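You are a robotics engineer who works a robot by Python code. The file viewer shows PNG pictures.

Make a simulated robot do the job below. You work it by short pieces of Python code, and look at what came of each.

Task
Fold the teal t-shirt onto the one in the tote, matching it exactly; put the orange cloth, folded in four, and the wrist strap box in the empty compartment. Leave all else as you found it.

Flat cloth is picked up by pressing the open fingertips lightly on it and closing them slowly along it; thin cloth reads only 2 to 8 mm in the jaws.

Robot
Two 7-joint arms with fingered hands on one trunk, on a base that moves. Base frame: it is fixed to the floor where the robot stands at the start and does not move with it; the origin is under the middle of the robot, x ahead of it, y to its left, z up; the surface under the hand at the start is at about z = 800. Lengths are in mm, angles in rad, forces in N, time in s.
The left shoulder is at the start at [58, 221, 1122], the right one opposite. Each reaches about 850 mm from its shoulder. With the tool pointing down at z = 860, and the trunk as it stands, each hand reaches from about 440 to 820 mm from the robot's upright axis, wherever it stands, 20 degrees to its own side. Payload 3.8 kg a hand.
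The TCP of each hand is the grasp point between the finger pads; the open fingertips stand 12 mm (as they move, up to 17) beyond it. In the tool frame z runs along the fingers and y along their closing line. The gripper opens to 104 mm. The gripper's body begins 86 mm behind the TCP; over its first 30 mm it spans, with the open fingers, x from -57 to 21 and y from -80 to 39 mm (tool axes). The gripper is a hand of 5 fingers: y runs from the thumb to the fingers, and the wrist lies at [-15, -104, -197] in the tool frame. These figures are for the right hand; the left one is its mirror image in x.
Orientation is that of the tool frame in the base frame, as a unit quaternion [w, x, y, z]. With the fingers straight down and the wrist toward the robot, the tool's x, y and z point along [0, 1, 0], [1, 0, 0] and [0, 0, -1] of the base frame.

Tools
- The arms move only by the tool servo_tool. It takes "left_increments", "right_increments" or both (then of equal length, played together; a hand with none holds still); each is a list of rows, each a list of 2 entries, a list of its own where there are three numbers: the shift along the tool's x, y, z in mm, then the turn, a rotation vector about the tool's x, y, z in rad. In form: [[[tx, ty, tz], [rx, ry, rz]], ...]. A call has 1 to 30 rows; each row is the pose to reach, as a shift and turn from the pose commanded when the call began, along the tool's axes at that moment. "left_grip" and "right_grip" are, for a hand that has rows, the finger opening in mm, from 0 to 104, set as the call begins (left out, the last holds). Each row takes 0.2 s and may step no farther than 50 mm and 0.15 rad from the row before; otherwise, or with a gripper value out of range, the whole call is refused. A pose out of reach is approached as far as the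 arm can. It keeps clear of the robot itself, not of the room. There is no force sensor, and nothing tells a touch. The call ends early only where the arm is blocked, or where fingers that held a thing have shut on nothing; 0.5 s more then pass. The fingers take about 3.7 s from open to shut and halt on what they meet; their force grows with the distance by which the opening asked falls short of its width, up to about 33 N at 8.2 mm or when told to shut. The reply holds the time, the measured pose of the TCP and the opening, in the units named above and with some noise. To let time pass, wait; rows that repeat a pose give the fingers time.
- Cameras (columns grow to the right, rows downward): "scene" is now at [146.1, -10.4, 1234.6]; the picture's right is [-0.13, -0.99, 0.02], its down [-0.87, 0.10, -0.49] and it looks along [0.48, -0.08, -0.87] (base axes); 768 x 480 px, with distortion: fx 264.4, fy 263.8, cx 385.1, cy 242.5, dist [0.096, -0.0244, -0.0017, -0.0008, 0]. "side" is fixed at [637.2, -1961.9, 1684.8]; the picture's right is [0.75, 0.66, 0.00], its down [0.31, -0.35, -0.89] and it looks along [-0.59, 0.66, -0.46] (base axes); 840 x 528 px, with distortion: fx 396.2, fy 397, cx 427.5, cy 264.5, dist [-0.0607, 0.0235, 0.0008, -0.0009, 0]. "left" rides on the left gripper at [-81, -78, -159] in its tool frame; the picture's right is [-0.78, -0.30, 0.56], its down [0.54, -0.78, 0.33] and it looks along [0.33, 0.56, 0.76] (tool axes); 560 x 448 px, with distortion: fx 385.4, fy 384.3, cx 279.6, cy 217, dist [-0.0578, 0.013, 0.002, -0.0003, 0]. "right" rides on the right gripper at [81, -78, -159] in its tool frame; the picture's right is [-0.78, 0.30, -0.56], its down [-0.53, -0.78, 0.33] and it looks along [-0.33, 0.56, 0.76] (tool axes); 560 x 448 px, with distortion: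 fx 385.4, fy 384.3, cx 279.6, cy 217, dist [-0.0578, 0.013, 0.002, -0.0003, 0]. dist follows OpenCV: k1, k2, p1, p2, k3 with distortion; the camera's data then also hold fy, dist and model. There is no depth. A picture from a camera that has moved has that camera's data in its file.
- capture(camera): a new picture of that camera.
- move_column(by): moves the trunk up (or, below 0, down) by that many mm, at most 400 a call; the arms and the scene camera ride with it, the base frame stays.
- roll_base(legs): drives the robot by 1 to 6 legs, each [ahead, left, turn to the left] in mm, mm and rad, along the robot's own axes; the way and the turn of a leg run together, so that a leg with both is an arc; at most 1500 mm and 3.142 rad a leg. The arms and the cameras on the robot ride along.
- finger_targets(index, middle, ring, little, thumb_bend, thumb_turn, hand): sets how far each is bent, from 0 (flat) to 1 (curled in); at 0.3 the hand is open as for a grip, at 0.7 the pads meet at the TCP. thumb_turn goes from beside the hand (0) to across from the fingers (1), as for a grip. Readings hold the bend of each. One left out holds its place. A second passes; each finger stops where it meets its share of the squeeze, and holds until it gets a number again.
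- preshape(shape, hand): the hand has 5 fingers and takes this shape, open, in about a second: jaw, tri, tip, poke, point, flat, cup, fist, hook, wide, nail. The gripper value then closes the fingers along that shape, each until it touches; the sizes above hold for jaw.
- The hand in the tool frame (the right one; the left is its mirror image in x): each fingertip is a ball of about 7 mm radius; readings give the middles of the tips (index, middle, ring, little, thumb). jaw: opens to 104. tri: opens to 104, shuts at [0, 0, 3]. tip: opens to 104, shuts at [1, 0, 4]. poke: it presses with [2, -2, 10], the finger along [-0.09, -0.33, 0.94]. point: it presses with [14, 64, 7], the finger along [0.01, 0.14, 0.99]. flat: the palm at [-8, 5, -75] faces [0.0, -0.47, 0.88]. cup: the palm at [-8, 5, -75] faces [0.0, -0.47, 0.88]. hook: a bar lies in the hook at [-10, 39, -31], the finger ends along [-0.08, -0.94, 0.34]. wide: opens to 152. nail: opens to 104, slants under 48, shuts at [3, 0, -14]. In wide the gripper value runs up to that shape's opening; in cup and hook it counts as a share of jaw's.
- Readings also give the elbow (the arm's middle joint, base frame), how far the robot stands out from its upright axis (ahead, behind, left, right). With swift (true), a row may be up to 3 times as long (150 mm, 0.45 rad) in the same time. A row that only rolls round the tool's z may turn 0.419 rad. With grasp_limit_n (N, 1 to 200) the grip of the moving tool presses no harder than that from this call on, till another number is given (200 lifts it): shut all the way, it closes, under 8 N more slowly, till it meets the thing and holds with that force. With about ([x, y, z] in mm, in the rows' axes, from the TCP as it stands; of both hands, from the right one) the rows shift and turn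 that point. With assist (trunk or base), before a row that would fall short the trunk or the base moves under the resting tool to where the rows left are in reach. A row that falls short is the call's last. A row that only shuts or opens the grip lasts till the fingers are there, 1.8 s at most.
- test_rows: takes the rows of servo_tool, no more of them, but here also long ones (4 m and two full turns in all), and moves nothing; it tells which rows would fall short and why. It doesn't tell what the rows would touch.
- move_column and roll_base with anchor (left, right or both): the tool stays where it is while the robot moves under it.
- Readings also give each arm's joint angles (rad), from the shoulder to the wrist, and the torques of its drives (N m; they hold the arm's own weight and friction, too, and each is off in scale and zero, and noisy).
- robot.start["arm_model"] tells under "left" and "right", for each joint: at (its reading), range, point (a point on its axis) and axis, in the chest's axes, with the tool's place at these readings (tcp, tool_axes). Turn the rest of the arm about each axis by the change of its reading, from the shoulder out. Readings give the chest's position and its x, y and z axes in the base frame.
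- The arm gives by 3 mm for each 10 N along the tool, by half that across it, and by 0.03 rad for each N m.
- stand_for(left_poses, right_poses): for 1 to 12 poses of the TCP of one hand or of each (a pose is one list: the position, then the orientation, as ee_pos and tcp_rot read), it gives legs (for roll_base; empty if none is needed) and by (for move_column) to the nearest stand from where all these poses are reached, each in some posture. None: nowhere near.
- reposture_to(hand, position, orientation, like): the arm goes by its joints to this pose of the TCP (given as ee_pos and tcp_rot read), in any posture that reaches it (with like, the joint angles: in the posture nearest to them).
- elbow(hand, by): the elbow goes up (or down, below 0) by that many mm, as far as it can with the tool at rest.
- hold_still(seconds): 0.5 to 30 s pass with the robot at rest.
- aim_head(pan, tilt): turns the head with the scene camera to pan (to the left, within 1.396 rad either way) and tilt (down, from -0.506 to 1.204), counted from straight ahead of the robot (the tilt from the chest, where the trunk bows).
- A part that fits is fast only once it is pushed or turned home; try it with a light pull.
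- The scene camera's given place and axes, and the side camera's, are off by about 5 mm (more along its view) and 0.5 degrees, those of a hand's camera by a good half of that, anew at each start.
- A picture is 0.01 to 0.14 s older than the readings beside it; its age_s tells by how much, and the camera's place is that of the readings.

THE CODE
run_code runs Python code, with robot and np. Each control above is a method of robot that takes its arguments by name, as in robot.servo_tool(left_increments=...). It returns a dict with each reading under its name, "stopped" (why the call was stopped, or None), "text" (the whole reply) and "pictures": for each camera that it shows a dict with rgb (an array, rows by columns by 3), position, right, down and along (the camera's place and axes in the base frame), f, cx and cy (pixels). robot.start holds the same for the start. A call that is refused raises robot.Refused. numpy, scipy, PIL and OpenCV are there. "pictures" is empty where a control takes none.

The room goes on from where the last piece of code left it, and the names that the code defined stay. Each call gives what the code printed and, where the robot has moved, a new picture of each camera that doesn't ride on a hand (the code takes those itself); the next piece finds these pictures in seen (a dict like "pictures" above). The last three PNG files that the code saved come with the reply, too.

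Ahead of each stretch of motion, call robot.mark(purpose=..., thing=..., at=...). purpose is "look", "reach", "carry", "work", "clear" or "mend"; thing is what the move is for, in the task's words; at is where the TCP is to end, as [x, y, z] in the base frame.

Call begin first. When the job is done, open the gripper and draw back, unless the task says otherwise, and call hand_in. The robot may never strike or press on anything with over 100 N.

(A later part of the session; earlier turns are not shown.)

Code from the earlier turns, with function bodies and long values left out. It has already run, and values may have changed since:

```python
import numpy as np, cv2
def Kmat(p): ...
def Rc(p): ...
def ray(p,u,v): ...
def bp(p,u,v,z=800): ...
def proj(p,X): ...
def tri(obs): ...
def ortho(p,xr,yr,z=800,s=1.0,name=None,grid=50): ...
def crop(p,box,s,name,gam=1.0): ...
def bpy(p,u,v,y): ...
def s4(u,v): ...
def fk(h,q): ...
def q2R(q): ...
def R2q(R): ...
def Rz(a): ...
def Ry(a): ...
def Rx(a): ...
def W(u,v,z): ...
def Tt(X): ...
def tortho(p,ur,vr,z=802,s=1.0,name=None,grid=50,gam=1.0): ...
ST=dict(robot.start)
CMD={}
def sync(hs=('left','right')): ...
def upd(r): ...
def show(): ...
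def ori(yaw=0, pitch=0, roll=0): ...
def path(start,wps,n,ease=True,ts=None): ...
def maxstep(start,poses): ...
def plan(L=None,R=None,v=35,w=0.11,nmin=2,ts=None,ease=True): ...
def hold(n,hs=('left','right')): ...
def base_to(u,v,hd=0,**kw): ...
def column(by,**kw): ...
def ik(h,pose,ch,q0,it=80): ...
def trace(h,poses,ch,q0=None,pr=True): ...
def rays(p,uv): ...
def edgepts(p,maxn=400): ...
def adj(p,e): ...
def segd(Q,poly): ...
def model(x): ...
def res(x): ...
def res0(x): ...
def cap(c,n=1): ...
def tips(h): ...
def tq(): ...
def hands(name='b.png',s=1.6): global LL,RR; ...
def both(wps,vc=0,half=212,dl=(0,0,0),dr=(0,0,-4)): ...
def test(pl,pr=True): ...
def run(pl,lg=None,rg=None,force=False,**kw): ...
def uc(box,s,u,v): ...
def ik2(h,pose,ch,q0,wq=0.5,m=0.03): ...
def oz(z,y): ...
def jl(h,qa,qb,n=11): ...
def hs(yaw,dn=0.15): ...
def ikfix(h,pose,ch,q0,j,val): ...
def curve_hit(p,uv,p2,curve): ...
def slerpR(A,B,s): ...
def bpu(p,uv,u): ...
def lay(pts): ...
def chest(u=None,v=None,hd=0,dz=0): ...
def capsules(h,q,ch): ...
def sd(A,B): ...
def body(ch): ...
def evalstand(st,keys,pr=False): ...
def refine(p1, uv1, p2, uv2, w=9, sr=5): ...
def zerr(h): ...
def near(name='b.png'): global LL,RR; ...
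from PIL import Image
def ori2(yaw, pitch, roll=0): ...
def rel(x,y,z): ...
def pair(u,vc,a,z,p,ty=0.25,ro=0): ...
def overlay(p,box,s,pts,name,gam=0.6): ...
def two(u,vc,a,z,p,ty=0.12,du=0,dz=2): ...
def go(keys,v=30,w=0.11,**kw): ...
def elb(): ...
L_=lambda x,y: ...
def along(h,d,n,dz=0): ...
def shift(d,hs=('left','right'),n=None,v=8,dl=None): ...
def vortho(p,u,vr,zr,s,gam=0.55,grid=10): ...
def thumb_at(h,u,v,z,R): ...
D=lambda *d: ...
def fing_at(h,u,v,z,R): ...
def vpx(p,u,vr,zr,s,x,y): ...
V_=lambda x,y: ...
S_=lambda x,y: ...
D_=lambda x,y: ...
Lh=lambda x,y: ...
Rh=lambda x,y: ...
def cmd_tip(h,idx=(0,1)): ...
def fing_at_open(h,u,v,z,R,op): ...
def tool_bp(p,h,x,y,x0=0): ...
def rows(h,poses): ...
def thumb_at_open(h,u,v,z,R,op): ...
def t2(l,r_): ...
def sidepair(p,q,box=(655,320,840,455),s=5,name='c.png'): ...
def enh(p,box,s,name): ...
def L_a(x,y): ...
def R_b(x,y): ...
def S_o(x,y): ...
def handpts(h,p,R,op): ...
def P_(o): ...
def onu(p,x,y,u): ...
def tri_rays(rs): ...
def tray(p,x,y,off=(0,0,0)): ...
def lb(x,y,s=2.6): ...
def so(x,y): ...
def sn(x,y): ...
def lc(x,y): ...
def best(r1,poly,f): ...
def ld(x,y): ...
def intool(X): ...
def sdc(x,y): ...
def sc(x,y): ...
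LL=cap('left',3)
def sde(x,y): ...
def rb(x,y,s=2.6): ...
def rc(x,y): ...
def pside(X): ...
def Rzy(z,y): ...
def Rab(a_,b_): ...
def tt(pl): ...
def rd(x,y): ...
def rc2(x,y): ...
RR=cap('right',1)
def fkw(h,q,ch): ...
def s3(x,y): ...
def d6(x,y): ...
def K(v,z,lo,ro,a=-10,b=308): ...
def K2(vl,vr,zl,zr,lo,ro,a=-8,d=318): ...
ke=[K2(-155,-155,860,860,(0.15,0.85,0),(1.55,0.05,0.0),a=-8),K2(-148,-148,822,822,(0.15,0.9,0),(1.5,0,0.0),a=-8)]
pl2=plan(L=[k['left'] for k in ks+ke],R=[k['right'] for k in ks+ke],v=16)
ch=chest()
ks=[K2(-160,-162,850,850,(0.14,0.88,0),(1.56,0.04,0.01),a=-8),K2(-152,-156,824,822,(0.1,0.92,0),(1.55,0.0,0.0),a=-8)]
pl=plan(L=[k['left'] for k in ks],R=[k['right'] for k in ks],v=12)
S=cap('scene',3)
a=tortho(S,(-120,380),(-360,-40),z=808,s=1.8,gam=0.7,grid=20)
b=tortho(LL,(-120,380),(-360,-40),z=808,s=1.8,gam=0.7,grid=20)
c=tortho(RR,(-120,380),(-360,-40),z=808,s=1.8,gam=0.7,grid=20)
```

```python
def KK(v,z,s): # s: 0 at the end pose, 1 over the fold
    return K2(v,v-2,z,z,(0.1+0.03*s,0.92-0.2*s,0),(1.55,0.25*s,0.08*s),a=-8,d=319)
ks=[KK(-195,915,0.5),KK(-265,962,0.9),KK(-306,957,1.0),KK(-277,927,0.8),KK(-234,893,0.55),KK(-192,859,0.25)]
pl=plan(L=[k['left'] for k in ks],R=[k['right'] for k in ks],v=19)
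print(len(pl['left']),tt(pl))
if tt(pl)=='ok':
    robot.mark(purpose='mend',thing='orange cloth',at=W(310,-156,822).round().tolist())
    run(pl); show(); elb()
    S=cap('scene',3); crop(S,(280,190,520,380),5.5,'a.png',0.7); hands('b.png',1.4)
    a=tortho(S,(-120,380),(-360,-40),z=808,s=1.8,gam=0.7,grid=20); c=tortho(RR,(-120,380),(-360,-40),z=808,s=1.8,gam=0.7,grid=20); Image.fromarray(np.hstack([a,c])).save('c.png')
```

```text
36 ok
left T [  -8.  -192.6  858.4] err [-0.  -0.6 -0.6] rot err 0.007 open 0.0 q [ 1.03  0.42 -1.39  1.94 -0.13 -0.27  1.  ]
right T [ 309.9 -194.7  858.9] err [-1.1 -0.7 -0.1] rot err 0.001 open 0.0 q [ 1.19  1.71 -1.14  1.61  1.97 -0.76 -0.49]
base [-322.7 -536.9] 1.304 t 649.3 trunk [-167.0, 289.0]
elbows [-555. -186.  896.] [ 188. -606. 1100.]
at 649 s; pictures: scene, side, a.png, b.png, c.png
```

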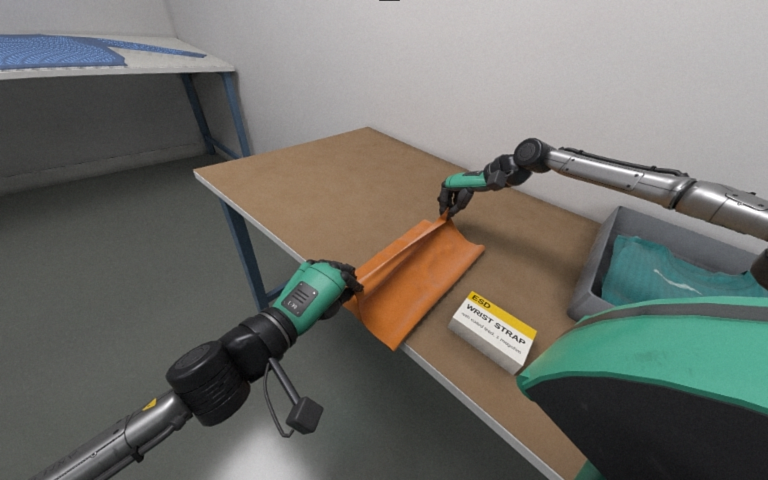

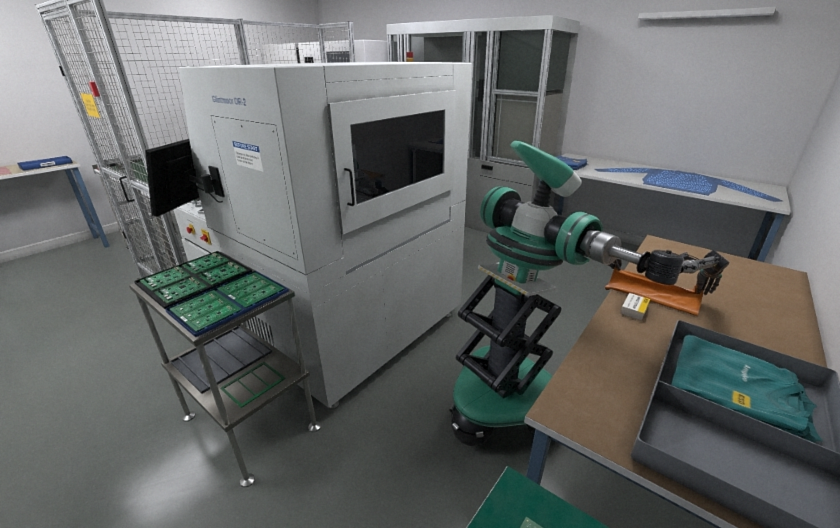

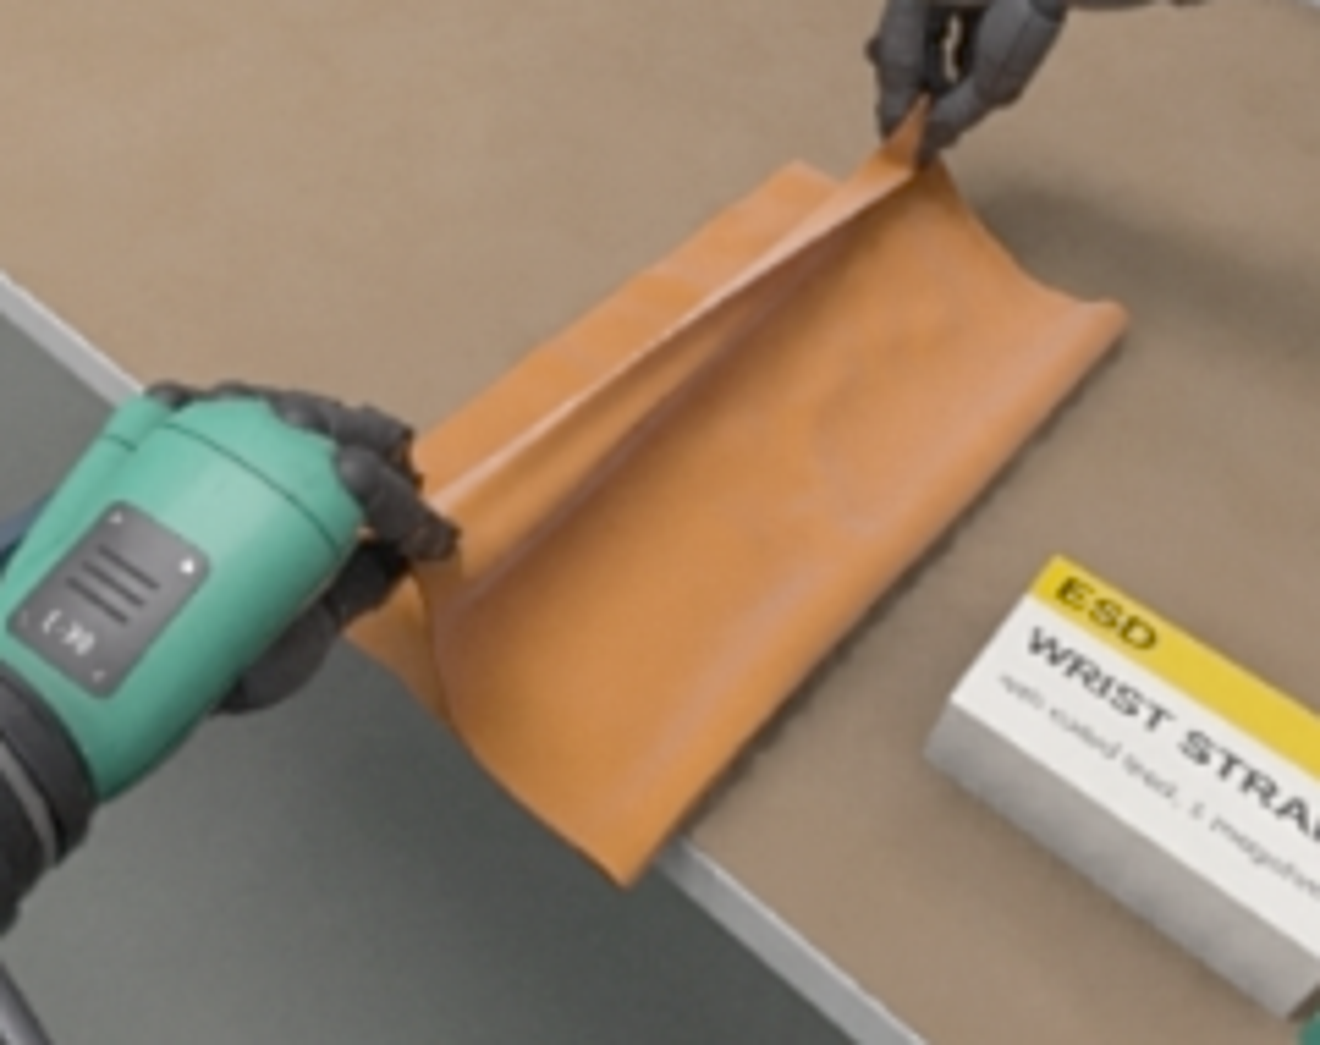

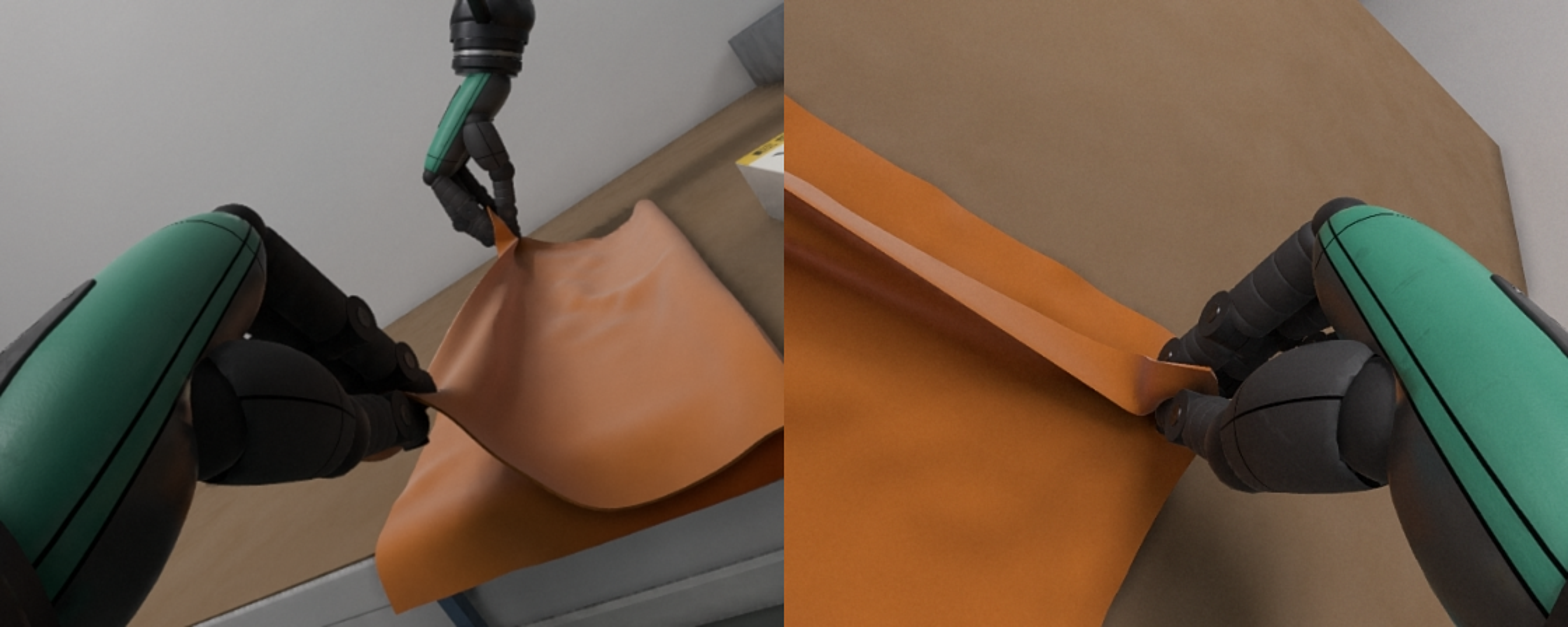

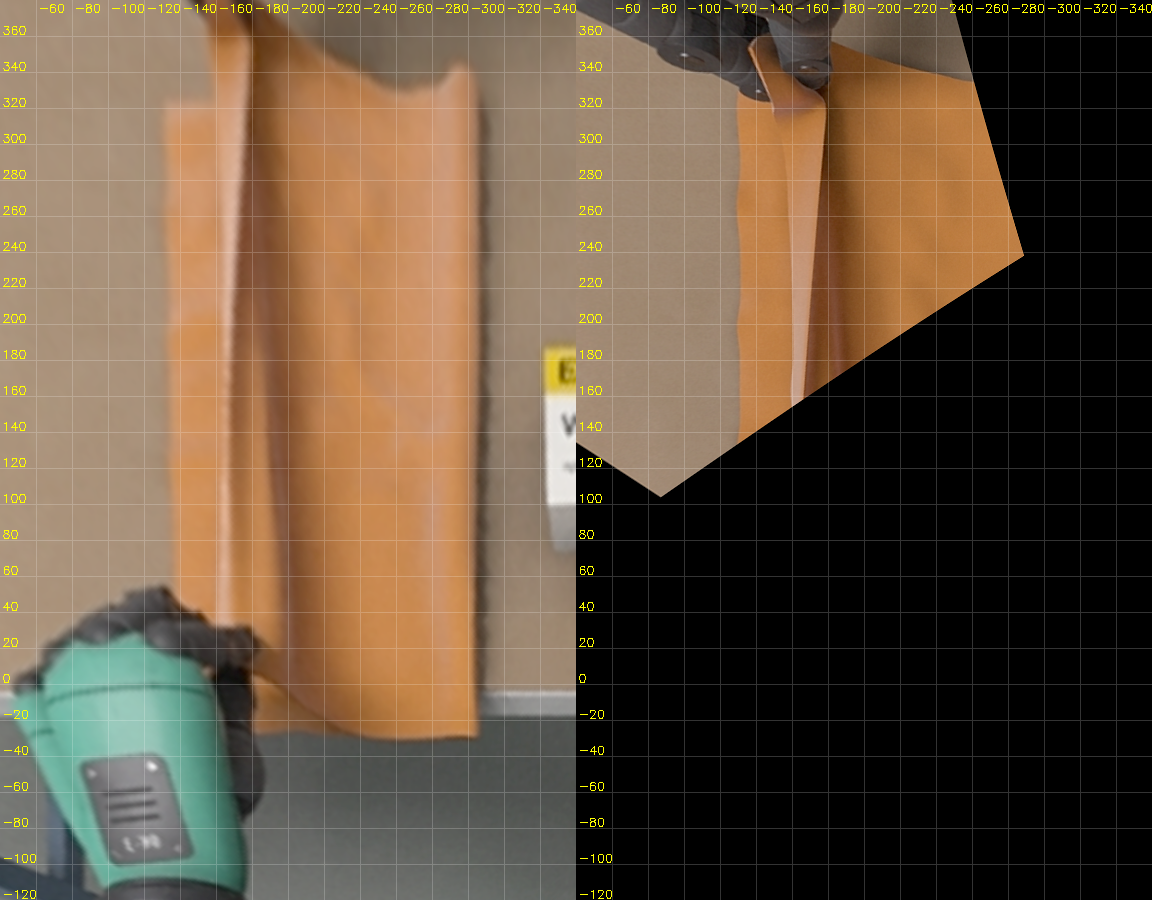

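```python
ks=[K2(-168,-168,842,842,(0.1,0.9,0),(1.55,0.02,0.0),a=-11,d=317),K2(-151,-151,824,822,(0.1,0.92,0),(1.55,0.0,0.0),a=-12,d=316)]
pl=plan(L=[k['left'] for k in ks],R=[k['right'] for k in ks],v=12)
robot.mark(purpose='work',thing='orange cloth',at=ks[-1]['right'][0].round().tolist())
run(pl); show(); elb()
S=cap('scene',3); crop(S,(280,190,520,380),5.5,'a.png',0.7); hands('b.png',1.4)
a=tortho(S,(-120,380),(-360,-40),z=808,s=1.8,gam=0.7,grid=20); c=tortho(RR,(-120,380),(-360,-40),z=808,s=1.8,gam=0.7,grid=20); Image.fromarray(np.hstack([a,c])).save('c.png')
```

```text
left T [ -12.1 -150.8  823.7] err [-0.1  0.2 -0.3] rot err 0.005 open 0.0 q [ 0.94  0.41 -1.31  1.76 -0.18 -0.04  0.97]
right T [ 303.5 -151.6  822.3] err [-0.5 -0.6  0.3] rot err 0.004 open 0.0 q [ 1.17  1.51 -1.1   1.5   1.77 -0.8  -0.37]
base [-322.7 -536.9] 1.304 t 651.0 trunk [-167.0, 289.0]
elbows [-558. -203.  878.] [ 197. -560. 1069.]
at 651 s; pictures: scene, side, a.png, b.png, c.png
```

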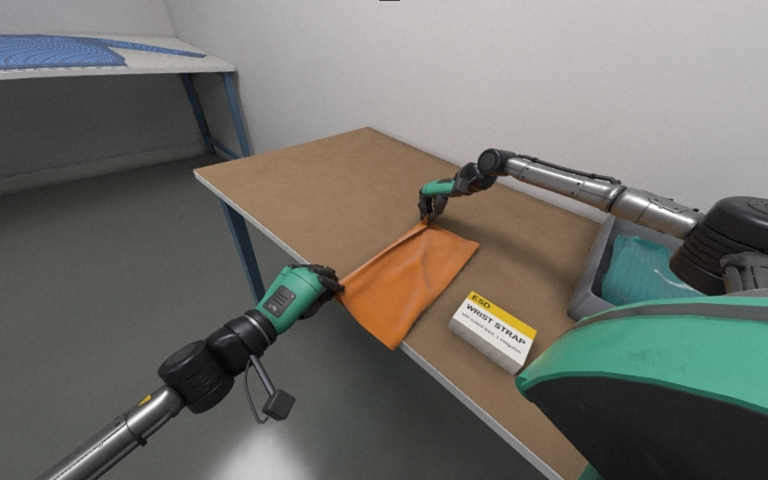

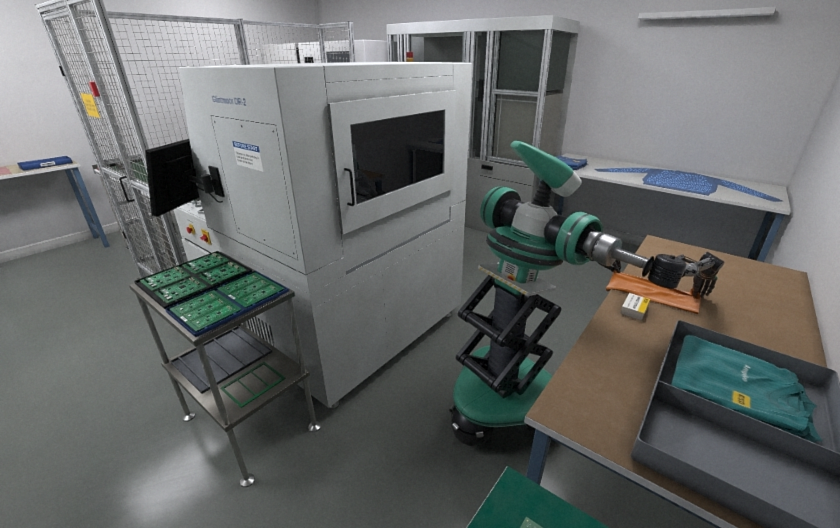

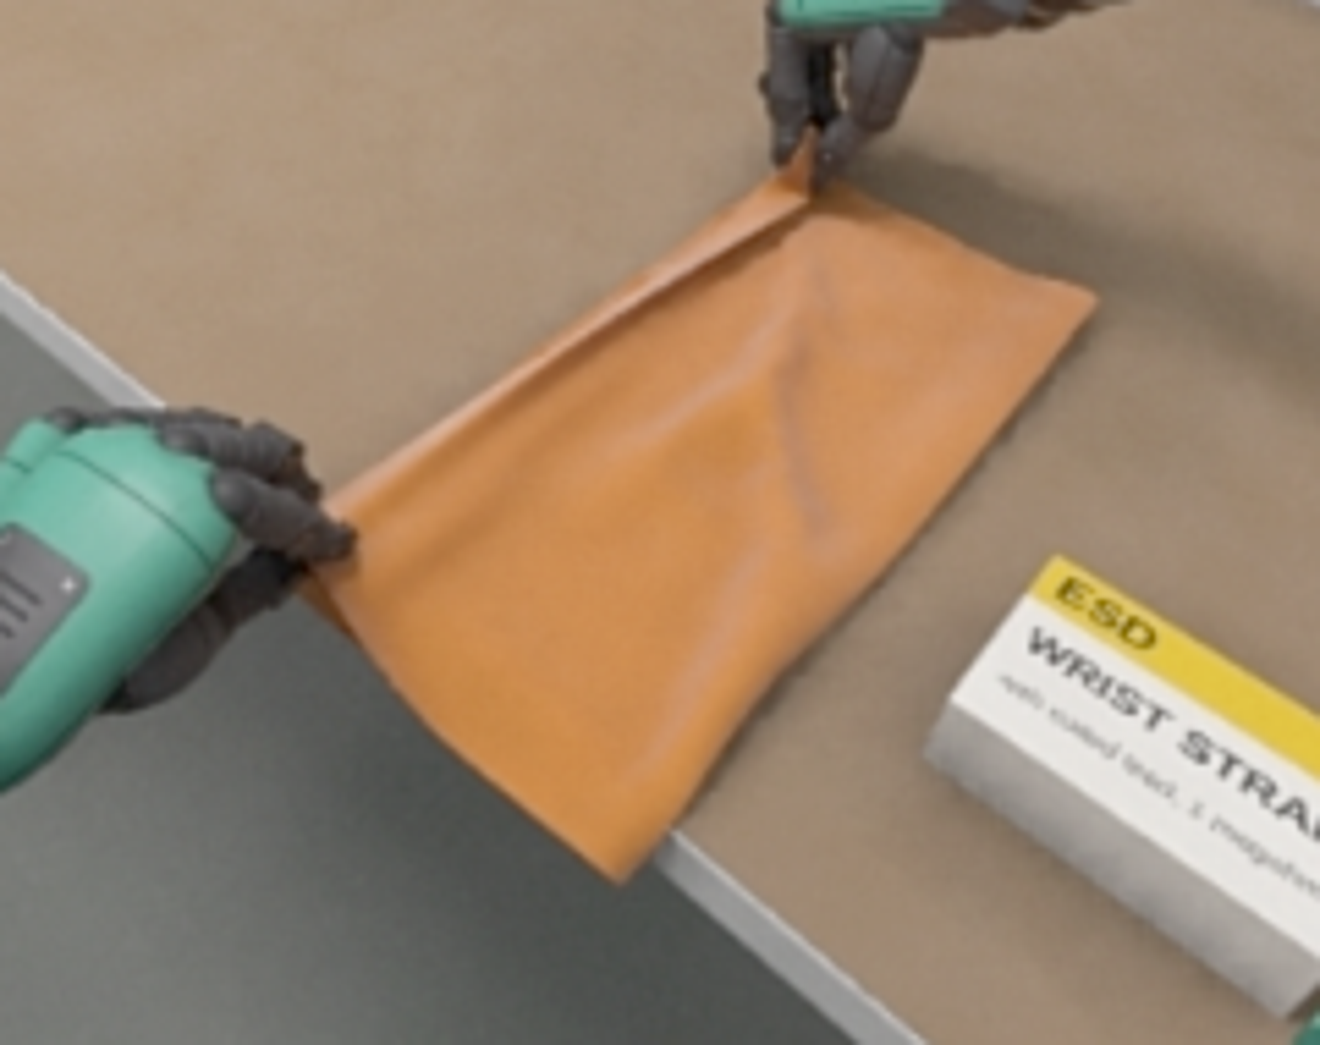

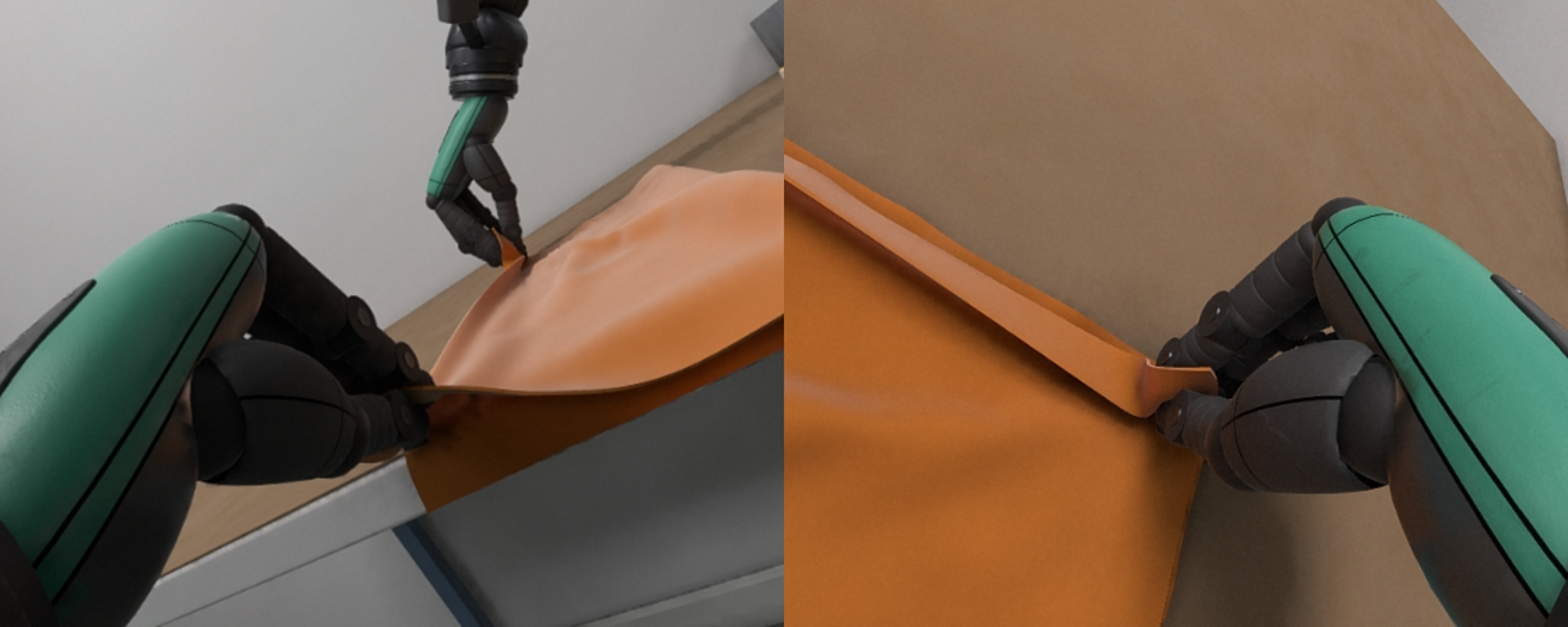

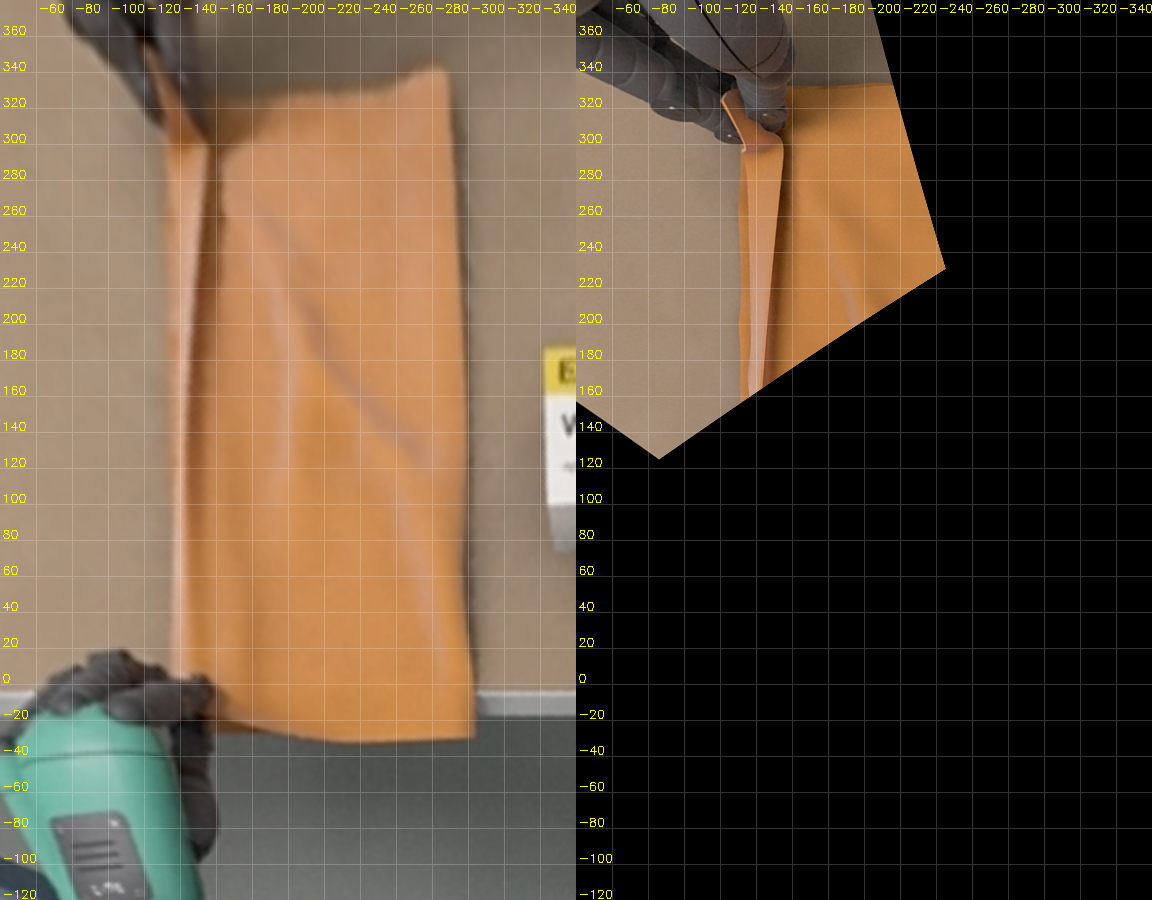

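```python
robot.mark(purpose='clear',thing='orange cloth',at=W(304,-150,890).round().tolist())
pL,RL=CMD['left']; pR,RR_=CMD['right']
pl={'left':[(pL+D(0,0,min(i+1,4)*1.0),RL) for i in range(5)],'right':[(pR+D(0,-min(i+1,4)*1.0,0),RR_) for i in range(5)]}
pl['left']+=[(pL+D(-a,0,4+b),RL) for a,b in((6,0),(16,0),(30,2),(46,6),(60,12),(68,16))]
pl['right']+=[(pR+D(0,-4+a,b),RR_) for a,b in((0,5),(1,14),(3,28),(4,44),(4,58),(4,66))]
run(pl,lg=24,rg=28); show()
S=cap('scene',3); crop(S,(280,190,520,380),5.5,'a.png',0.7); hands('b.png',1.4)
a=tortho(S,(-120,380),(-360,-40),z=808,s=1.8,gam=0.7,grid=20); c=tortho(RR,(-120,380),(-360,-40),z=808,s=1.8,gam=0.7,grid=20); Image.fromarray(np.hstack([a,c])).save('c.png')
```

```text
left T [ -80.6 -150.9  843.4] err [-0.6  0.1 -0.6] rot err 0.007 open 24.4 q [ 0.92  0.65 -1.28  1.98 -0.14 -0.03  0.99]
right T [ 303.6 -151.2  888. ] err [-0.4 -0.2  0. ] rot err 0.004 open 28.5 q [ 1.25  1.53 -1.    1.52  1.74 -0.97 -0.31]
base [-322.7 -536.9] 1.304 t 653.9 trunk [-167.0, 289.0]
at 654 s; pictures: scene, side, a.png, b.png, c.png
```

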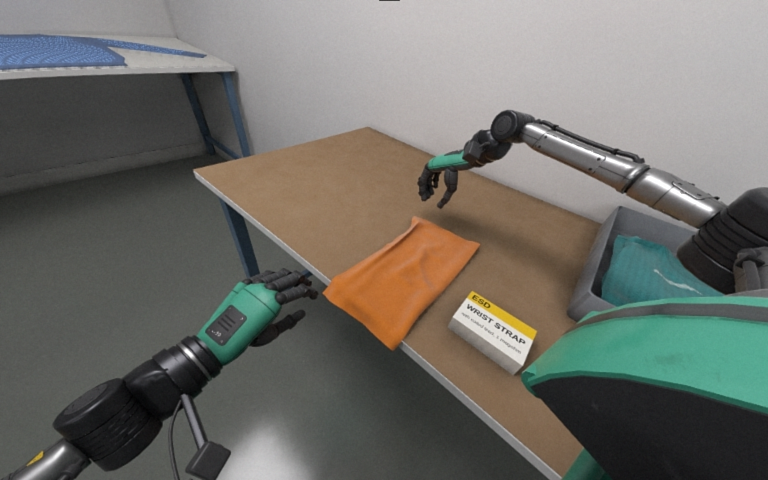

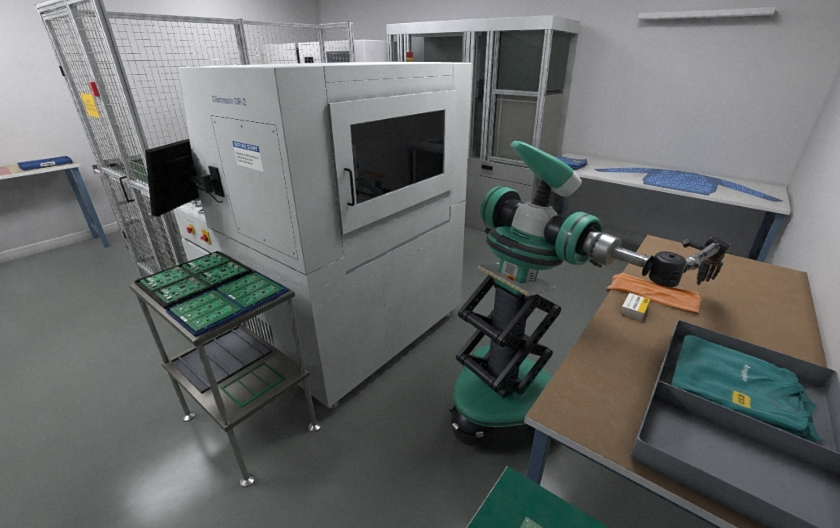

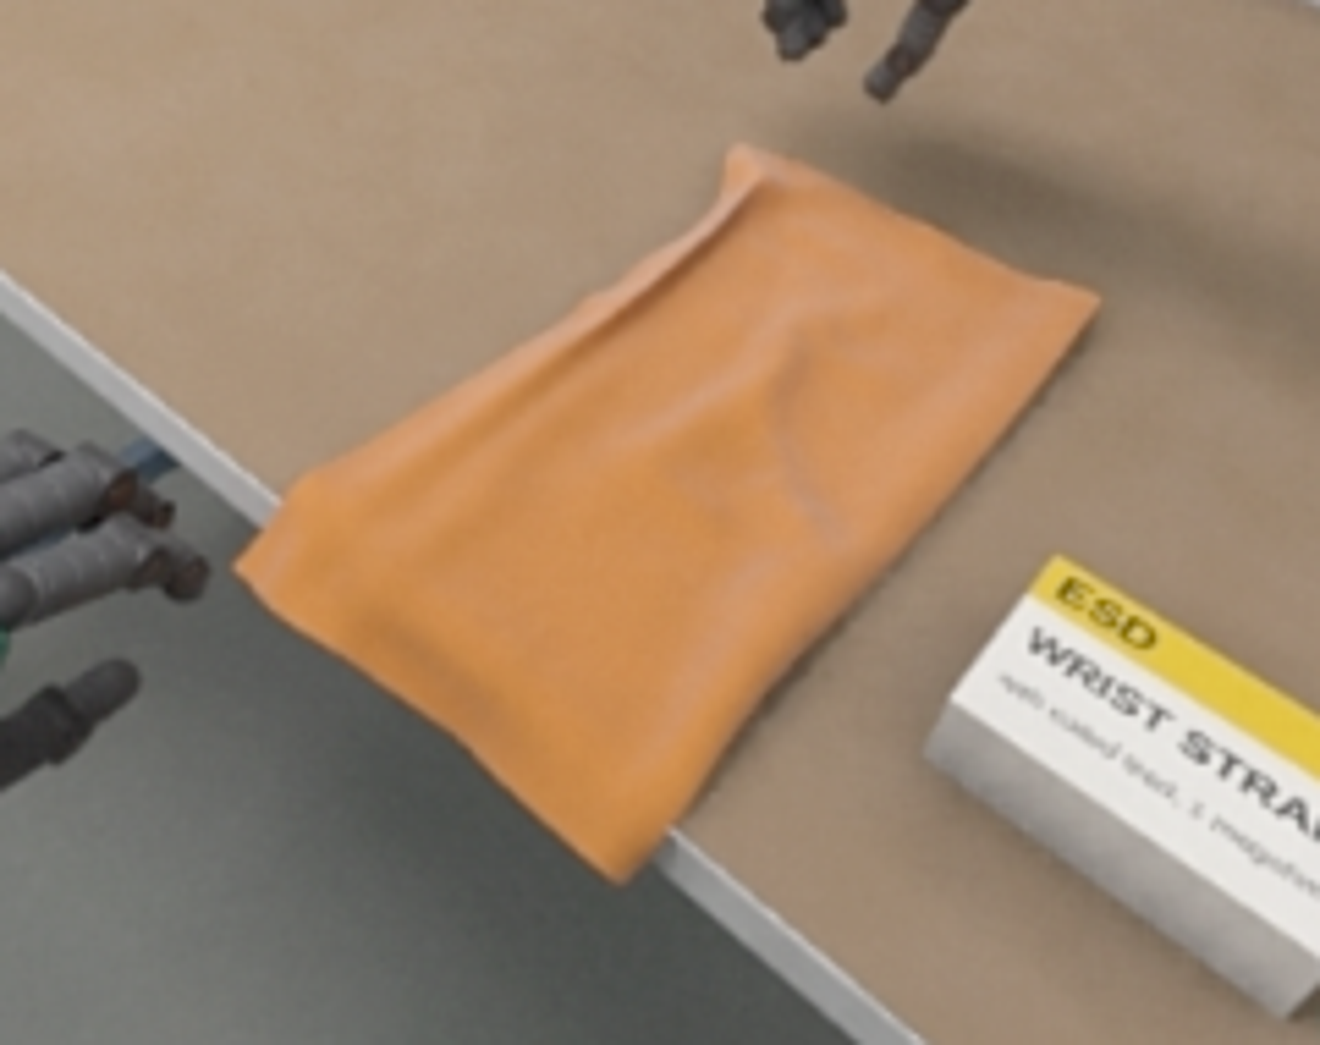

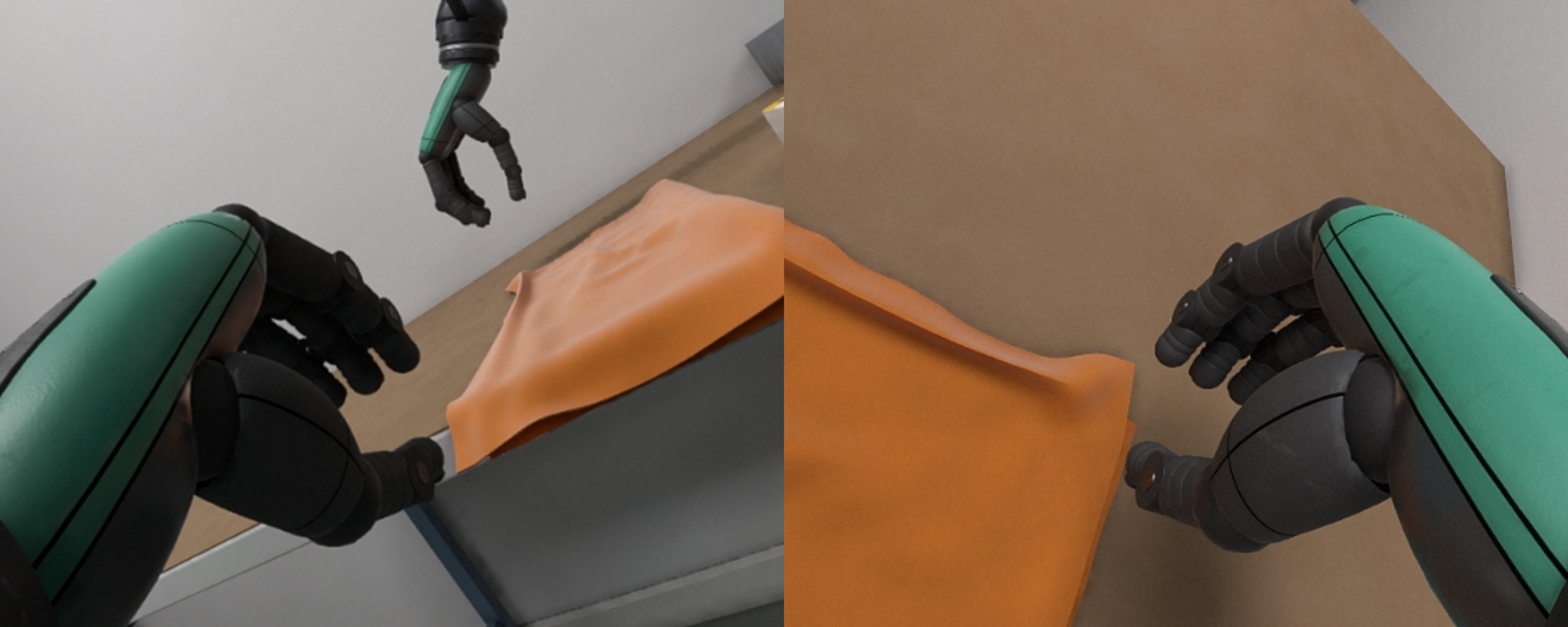

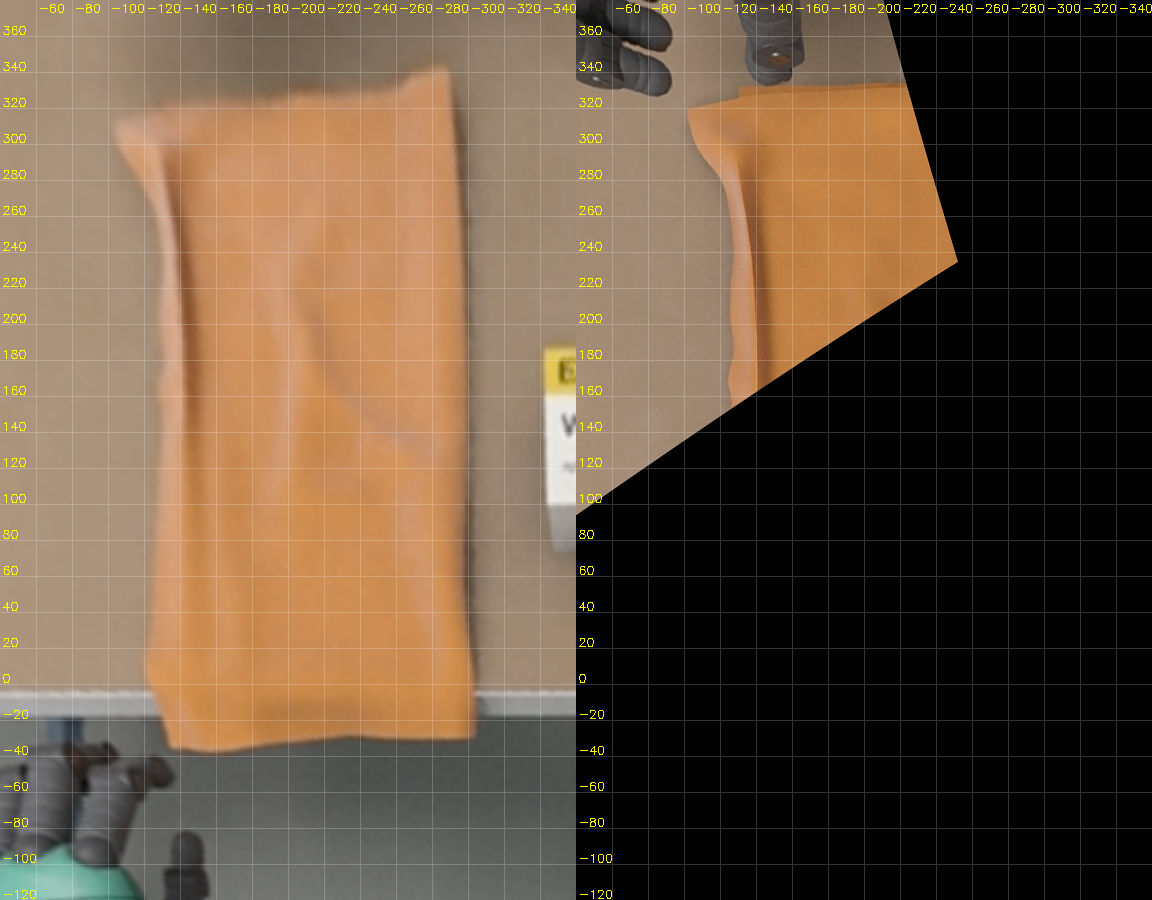

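```python
Rp=ori2(1.55,0,0)
robot.mark(purpose='mend',thing='orange cloth',at=W(240,-258,814).round().tolist())
pl=plan(R=[(W(250,-222,850),Rp),(W(240,-234,822),Rp)],v=22); pl['right']+=[(W(240,-234,z),Rp) for z in(818,815.5,814,813.5)]
run(pl); show(); print(zerr('right'),tips('right'))
RR=cap('right'); crop(RR,(0,150,400,448),3,'b.png',0.8)
```

```text
left T [ -81.1 -150.9  844.2] err [-1.1  0.1  0.2] rot err 0.007 open 24.4 q [ 0.93  0.66 -1.28  1.99 -0.14 -0.03  0.99]
right T [ 239.5 -234.   816. ] err [-0.5  0.   2.5] rot err 0.007 open 28.5 q [ 1.15  1.86 -1.26  1.94  1.78 -0.58 -0.25]
base [-322.7 -536.9] 1.304 t 656.4 trunk [-167.0, 289.0]
2.5 [[ 234.3 -212.4  811.4]
 [ 249.9 -213.2  811.2]
 [ 267.4 -212.6  815.8]
 [ 283.3 -212.6  829. ]
 [ 239.5 -256.3  813.1]]
at 656 s; pictures: scene, side, b.png
```

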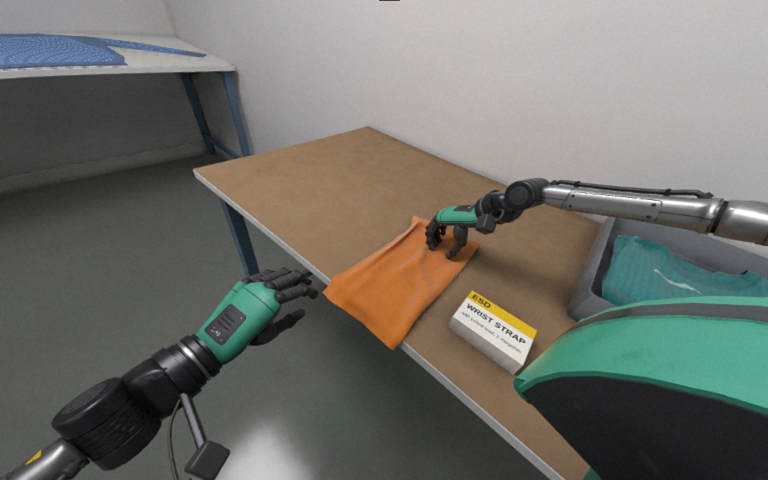

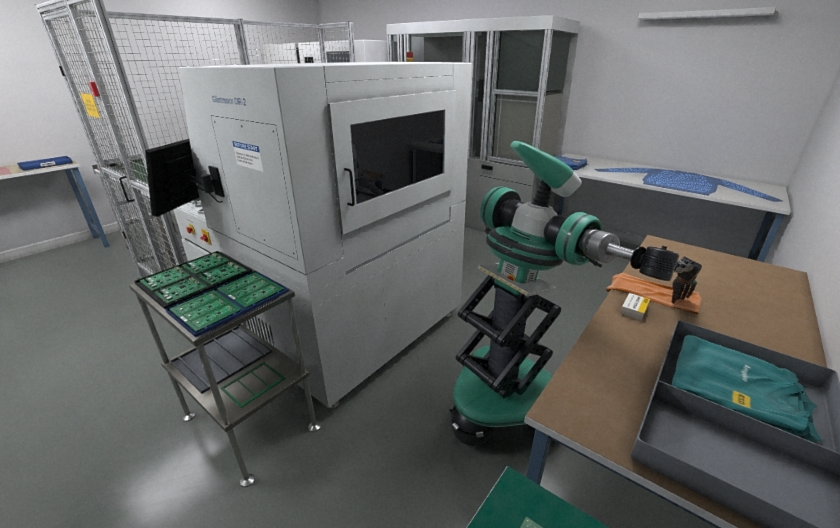

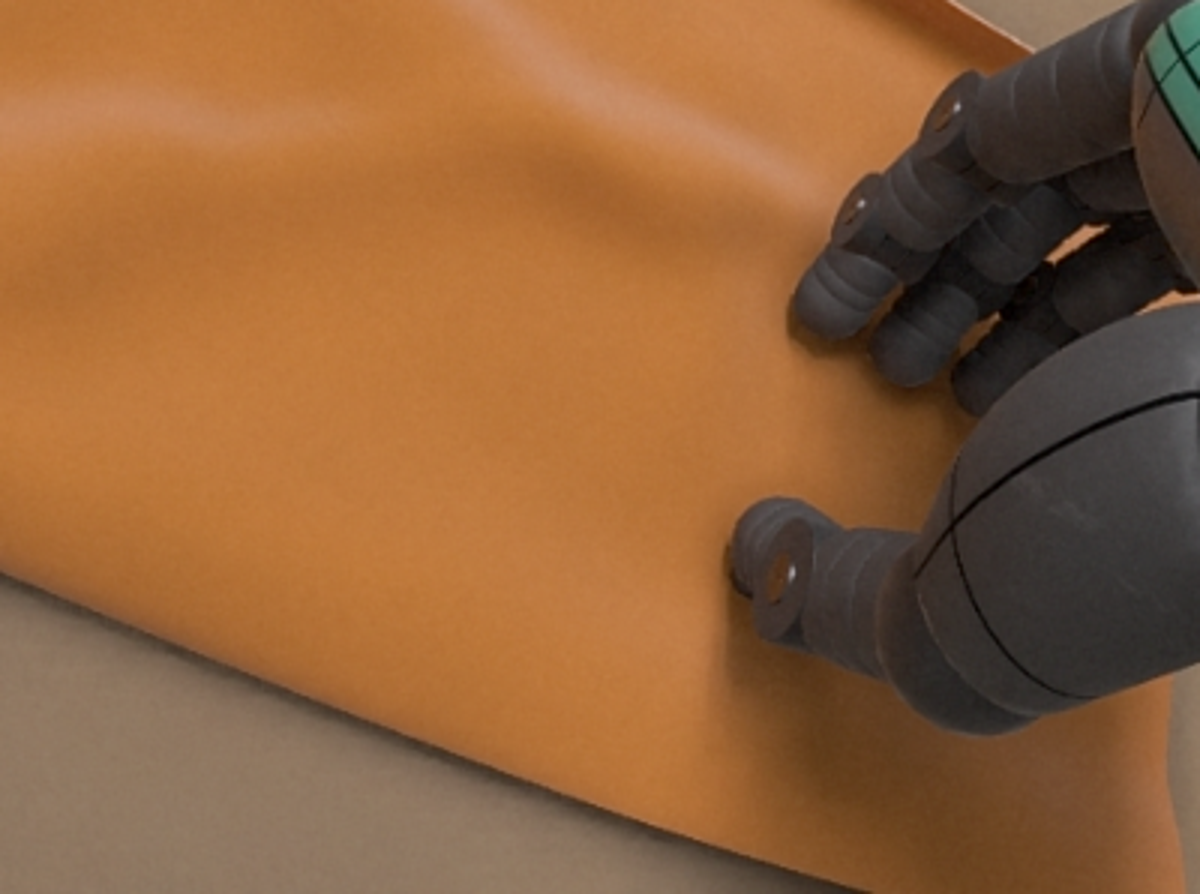

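```python
pl=plan(R=[(W(242,-259,814.3),Rp)],v=6); run(pl); show(); print(zerr('right'))
S=cap('scene',3); crop(S,(280,190,520,380),5.5,'a.png',0.7); hands('b.png',1.4)
a=tortho(S,(-120,380),(-360,-40),z=808,s=1.8,gam=0.7,grid=20); c=tortho(RR,(-120,380),(-360,-40),z=808,s=1.8,gam=0.7,grid=20); Image.fromarray(np.hstack([a,c])).save('c.png')
```

```text
left T [ -81.  -150.6  844. ] err [-1.   0.4  0. ] rot err 0.004 open 24.4 q [ 0.93  0.66 -1.28  1.99 -0.14 -0.03  0.99]
right T [ 241.2 -258.   816. ] err [-0.8  1.   1.7] rot err 0.008 open 28.5 q [ 1.16  1.94 -1.31  1.98  1.86 -0.55 -0.33]
base [-322.7 -536.9] 1.304 t 658.1 trunk [-167.0, 289.0]
1.7000000000000455
at 658 s; pictures: scene, side, a.png, b.png, c.png
```

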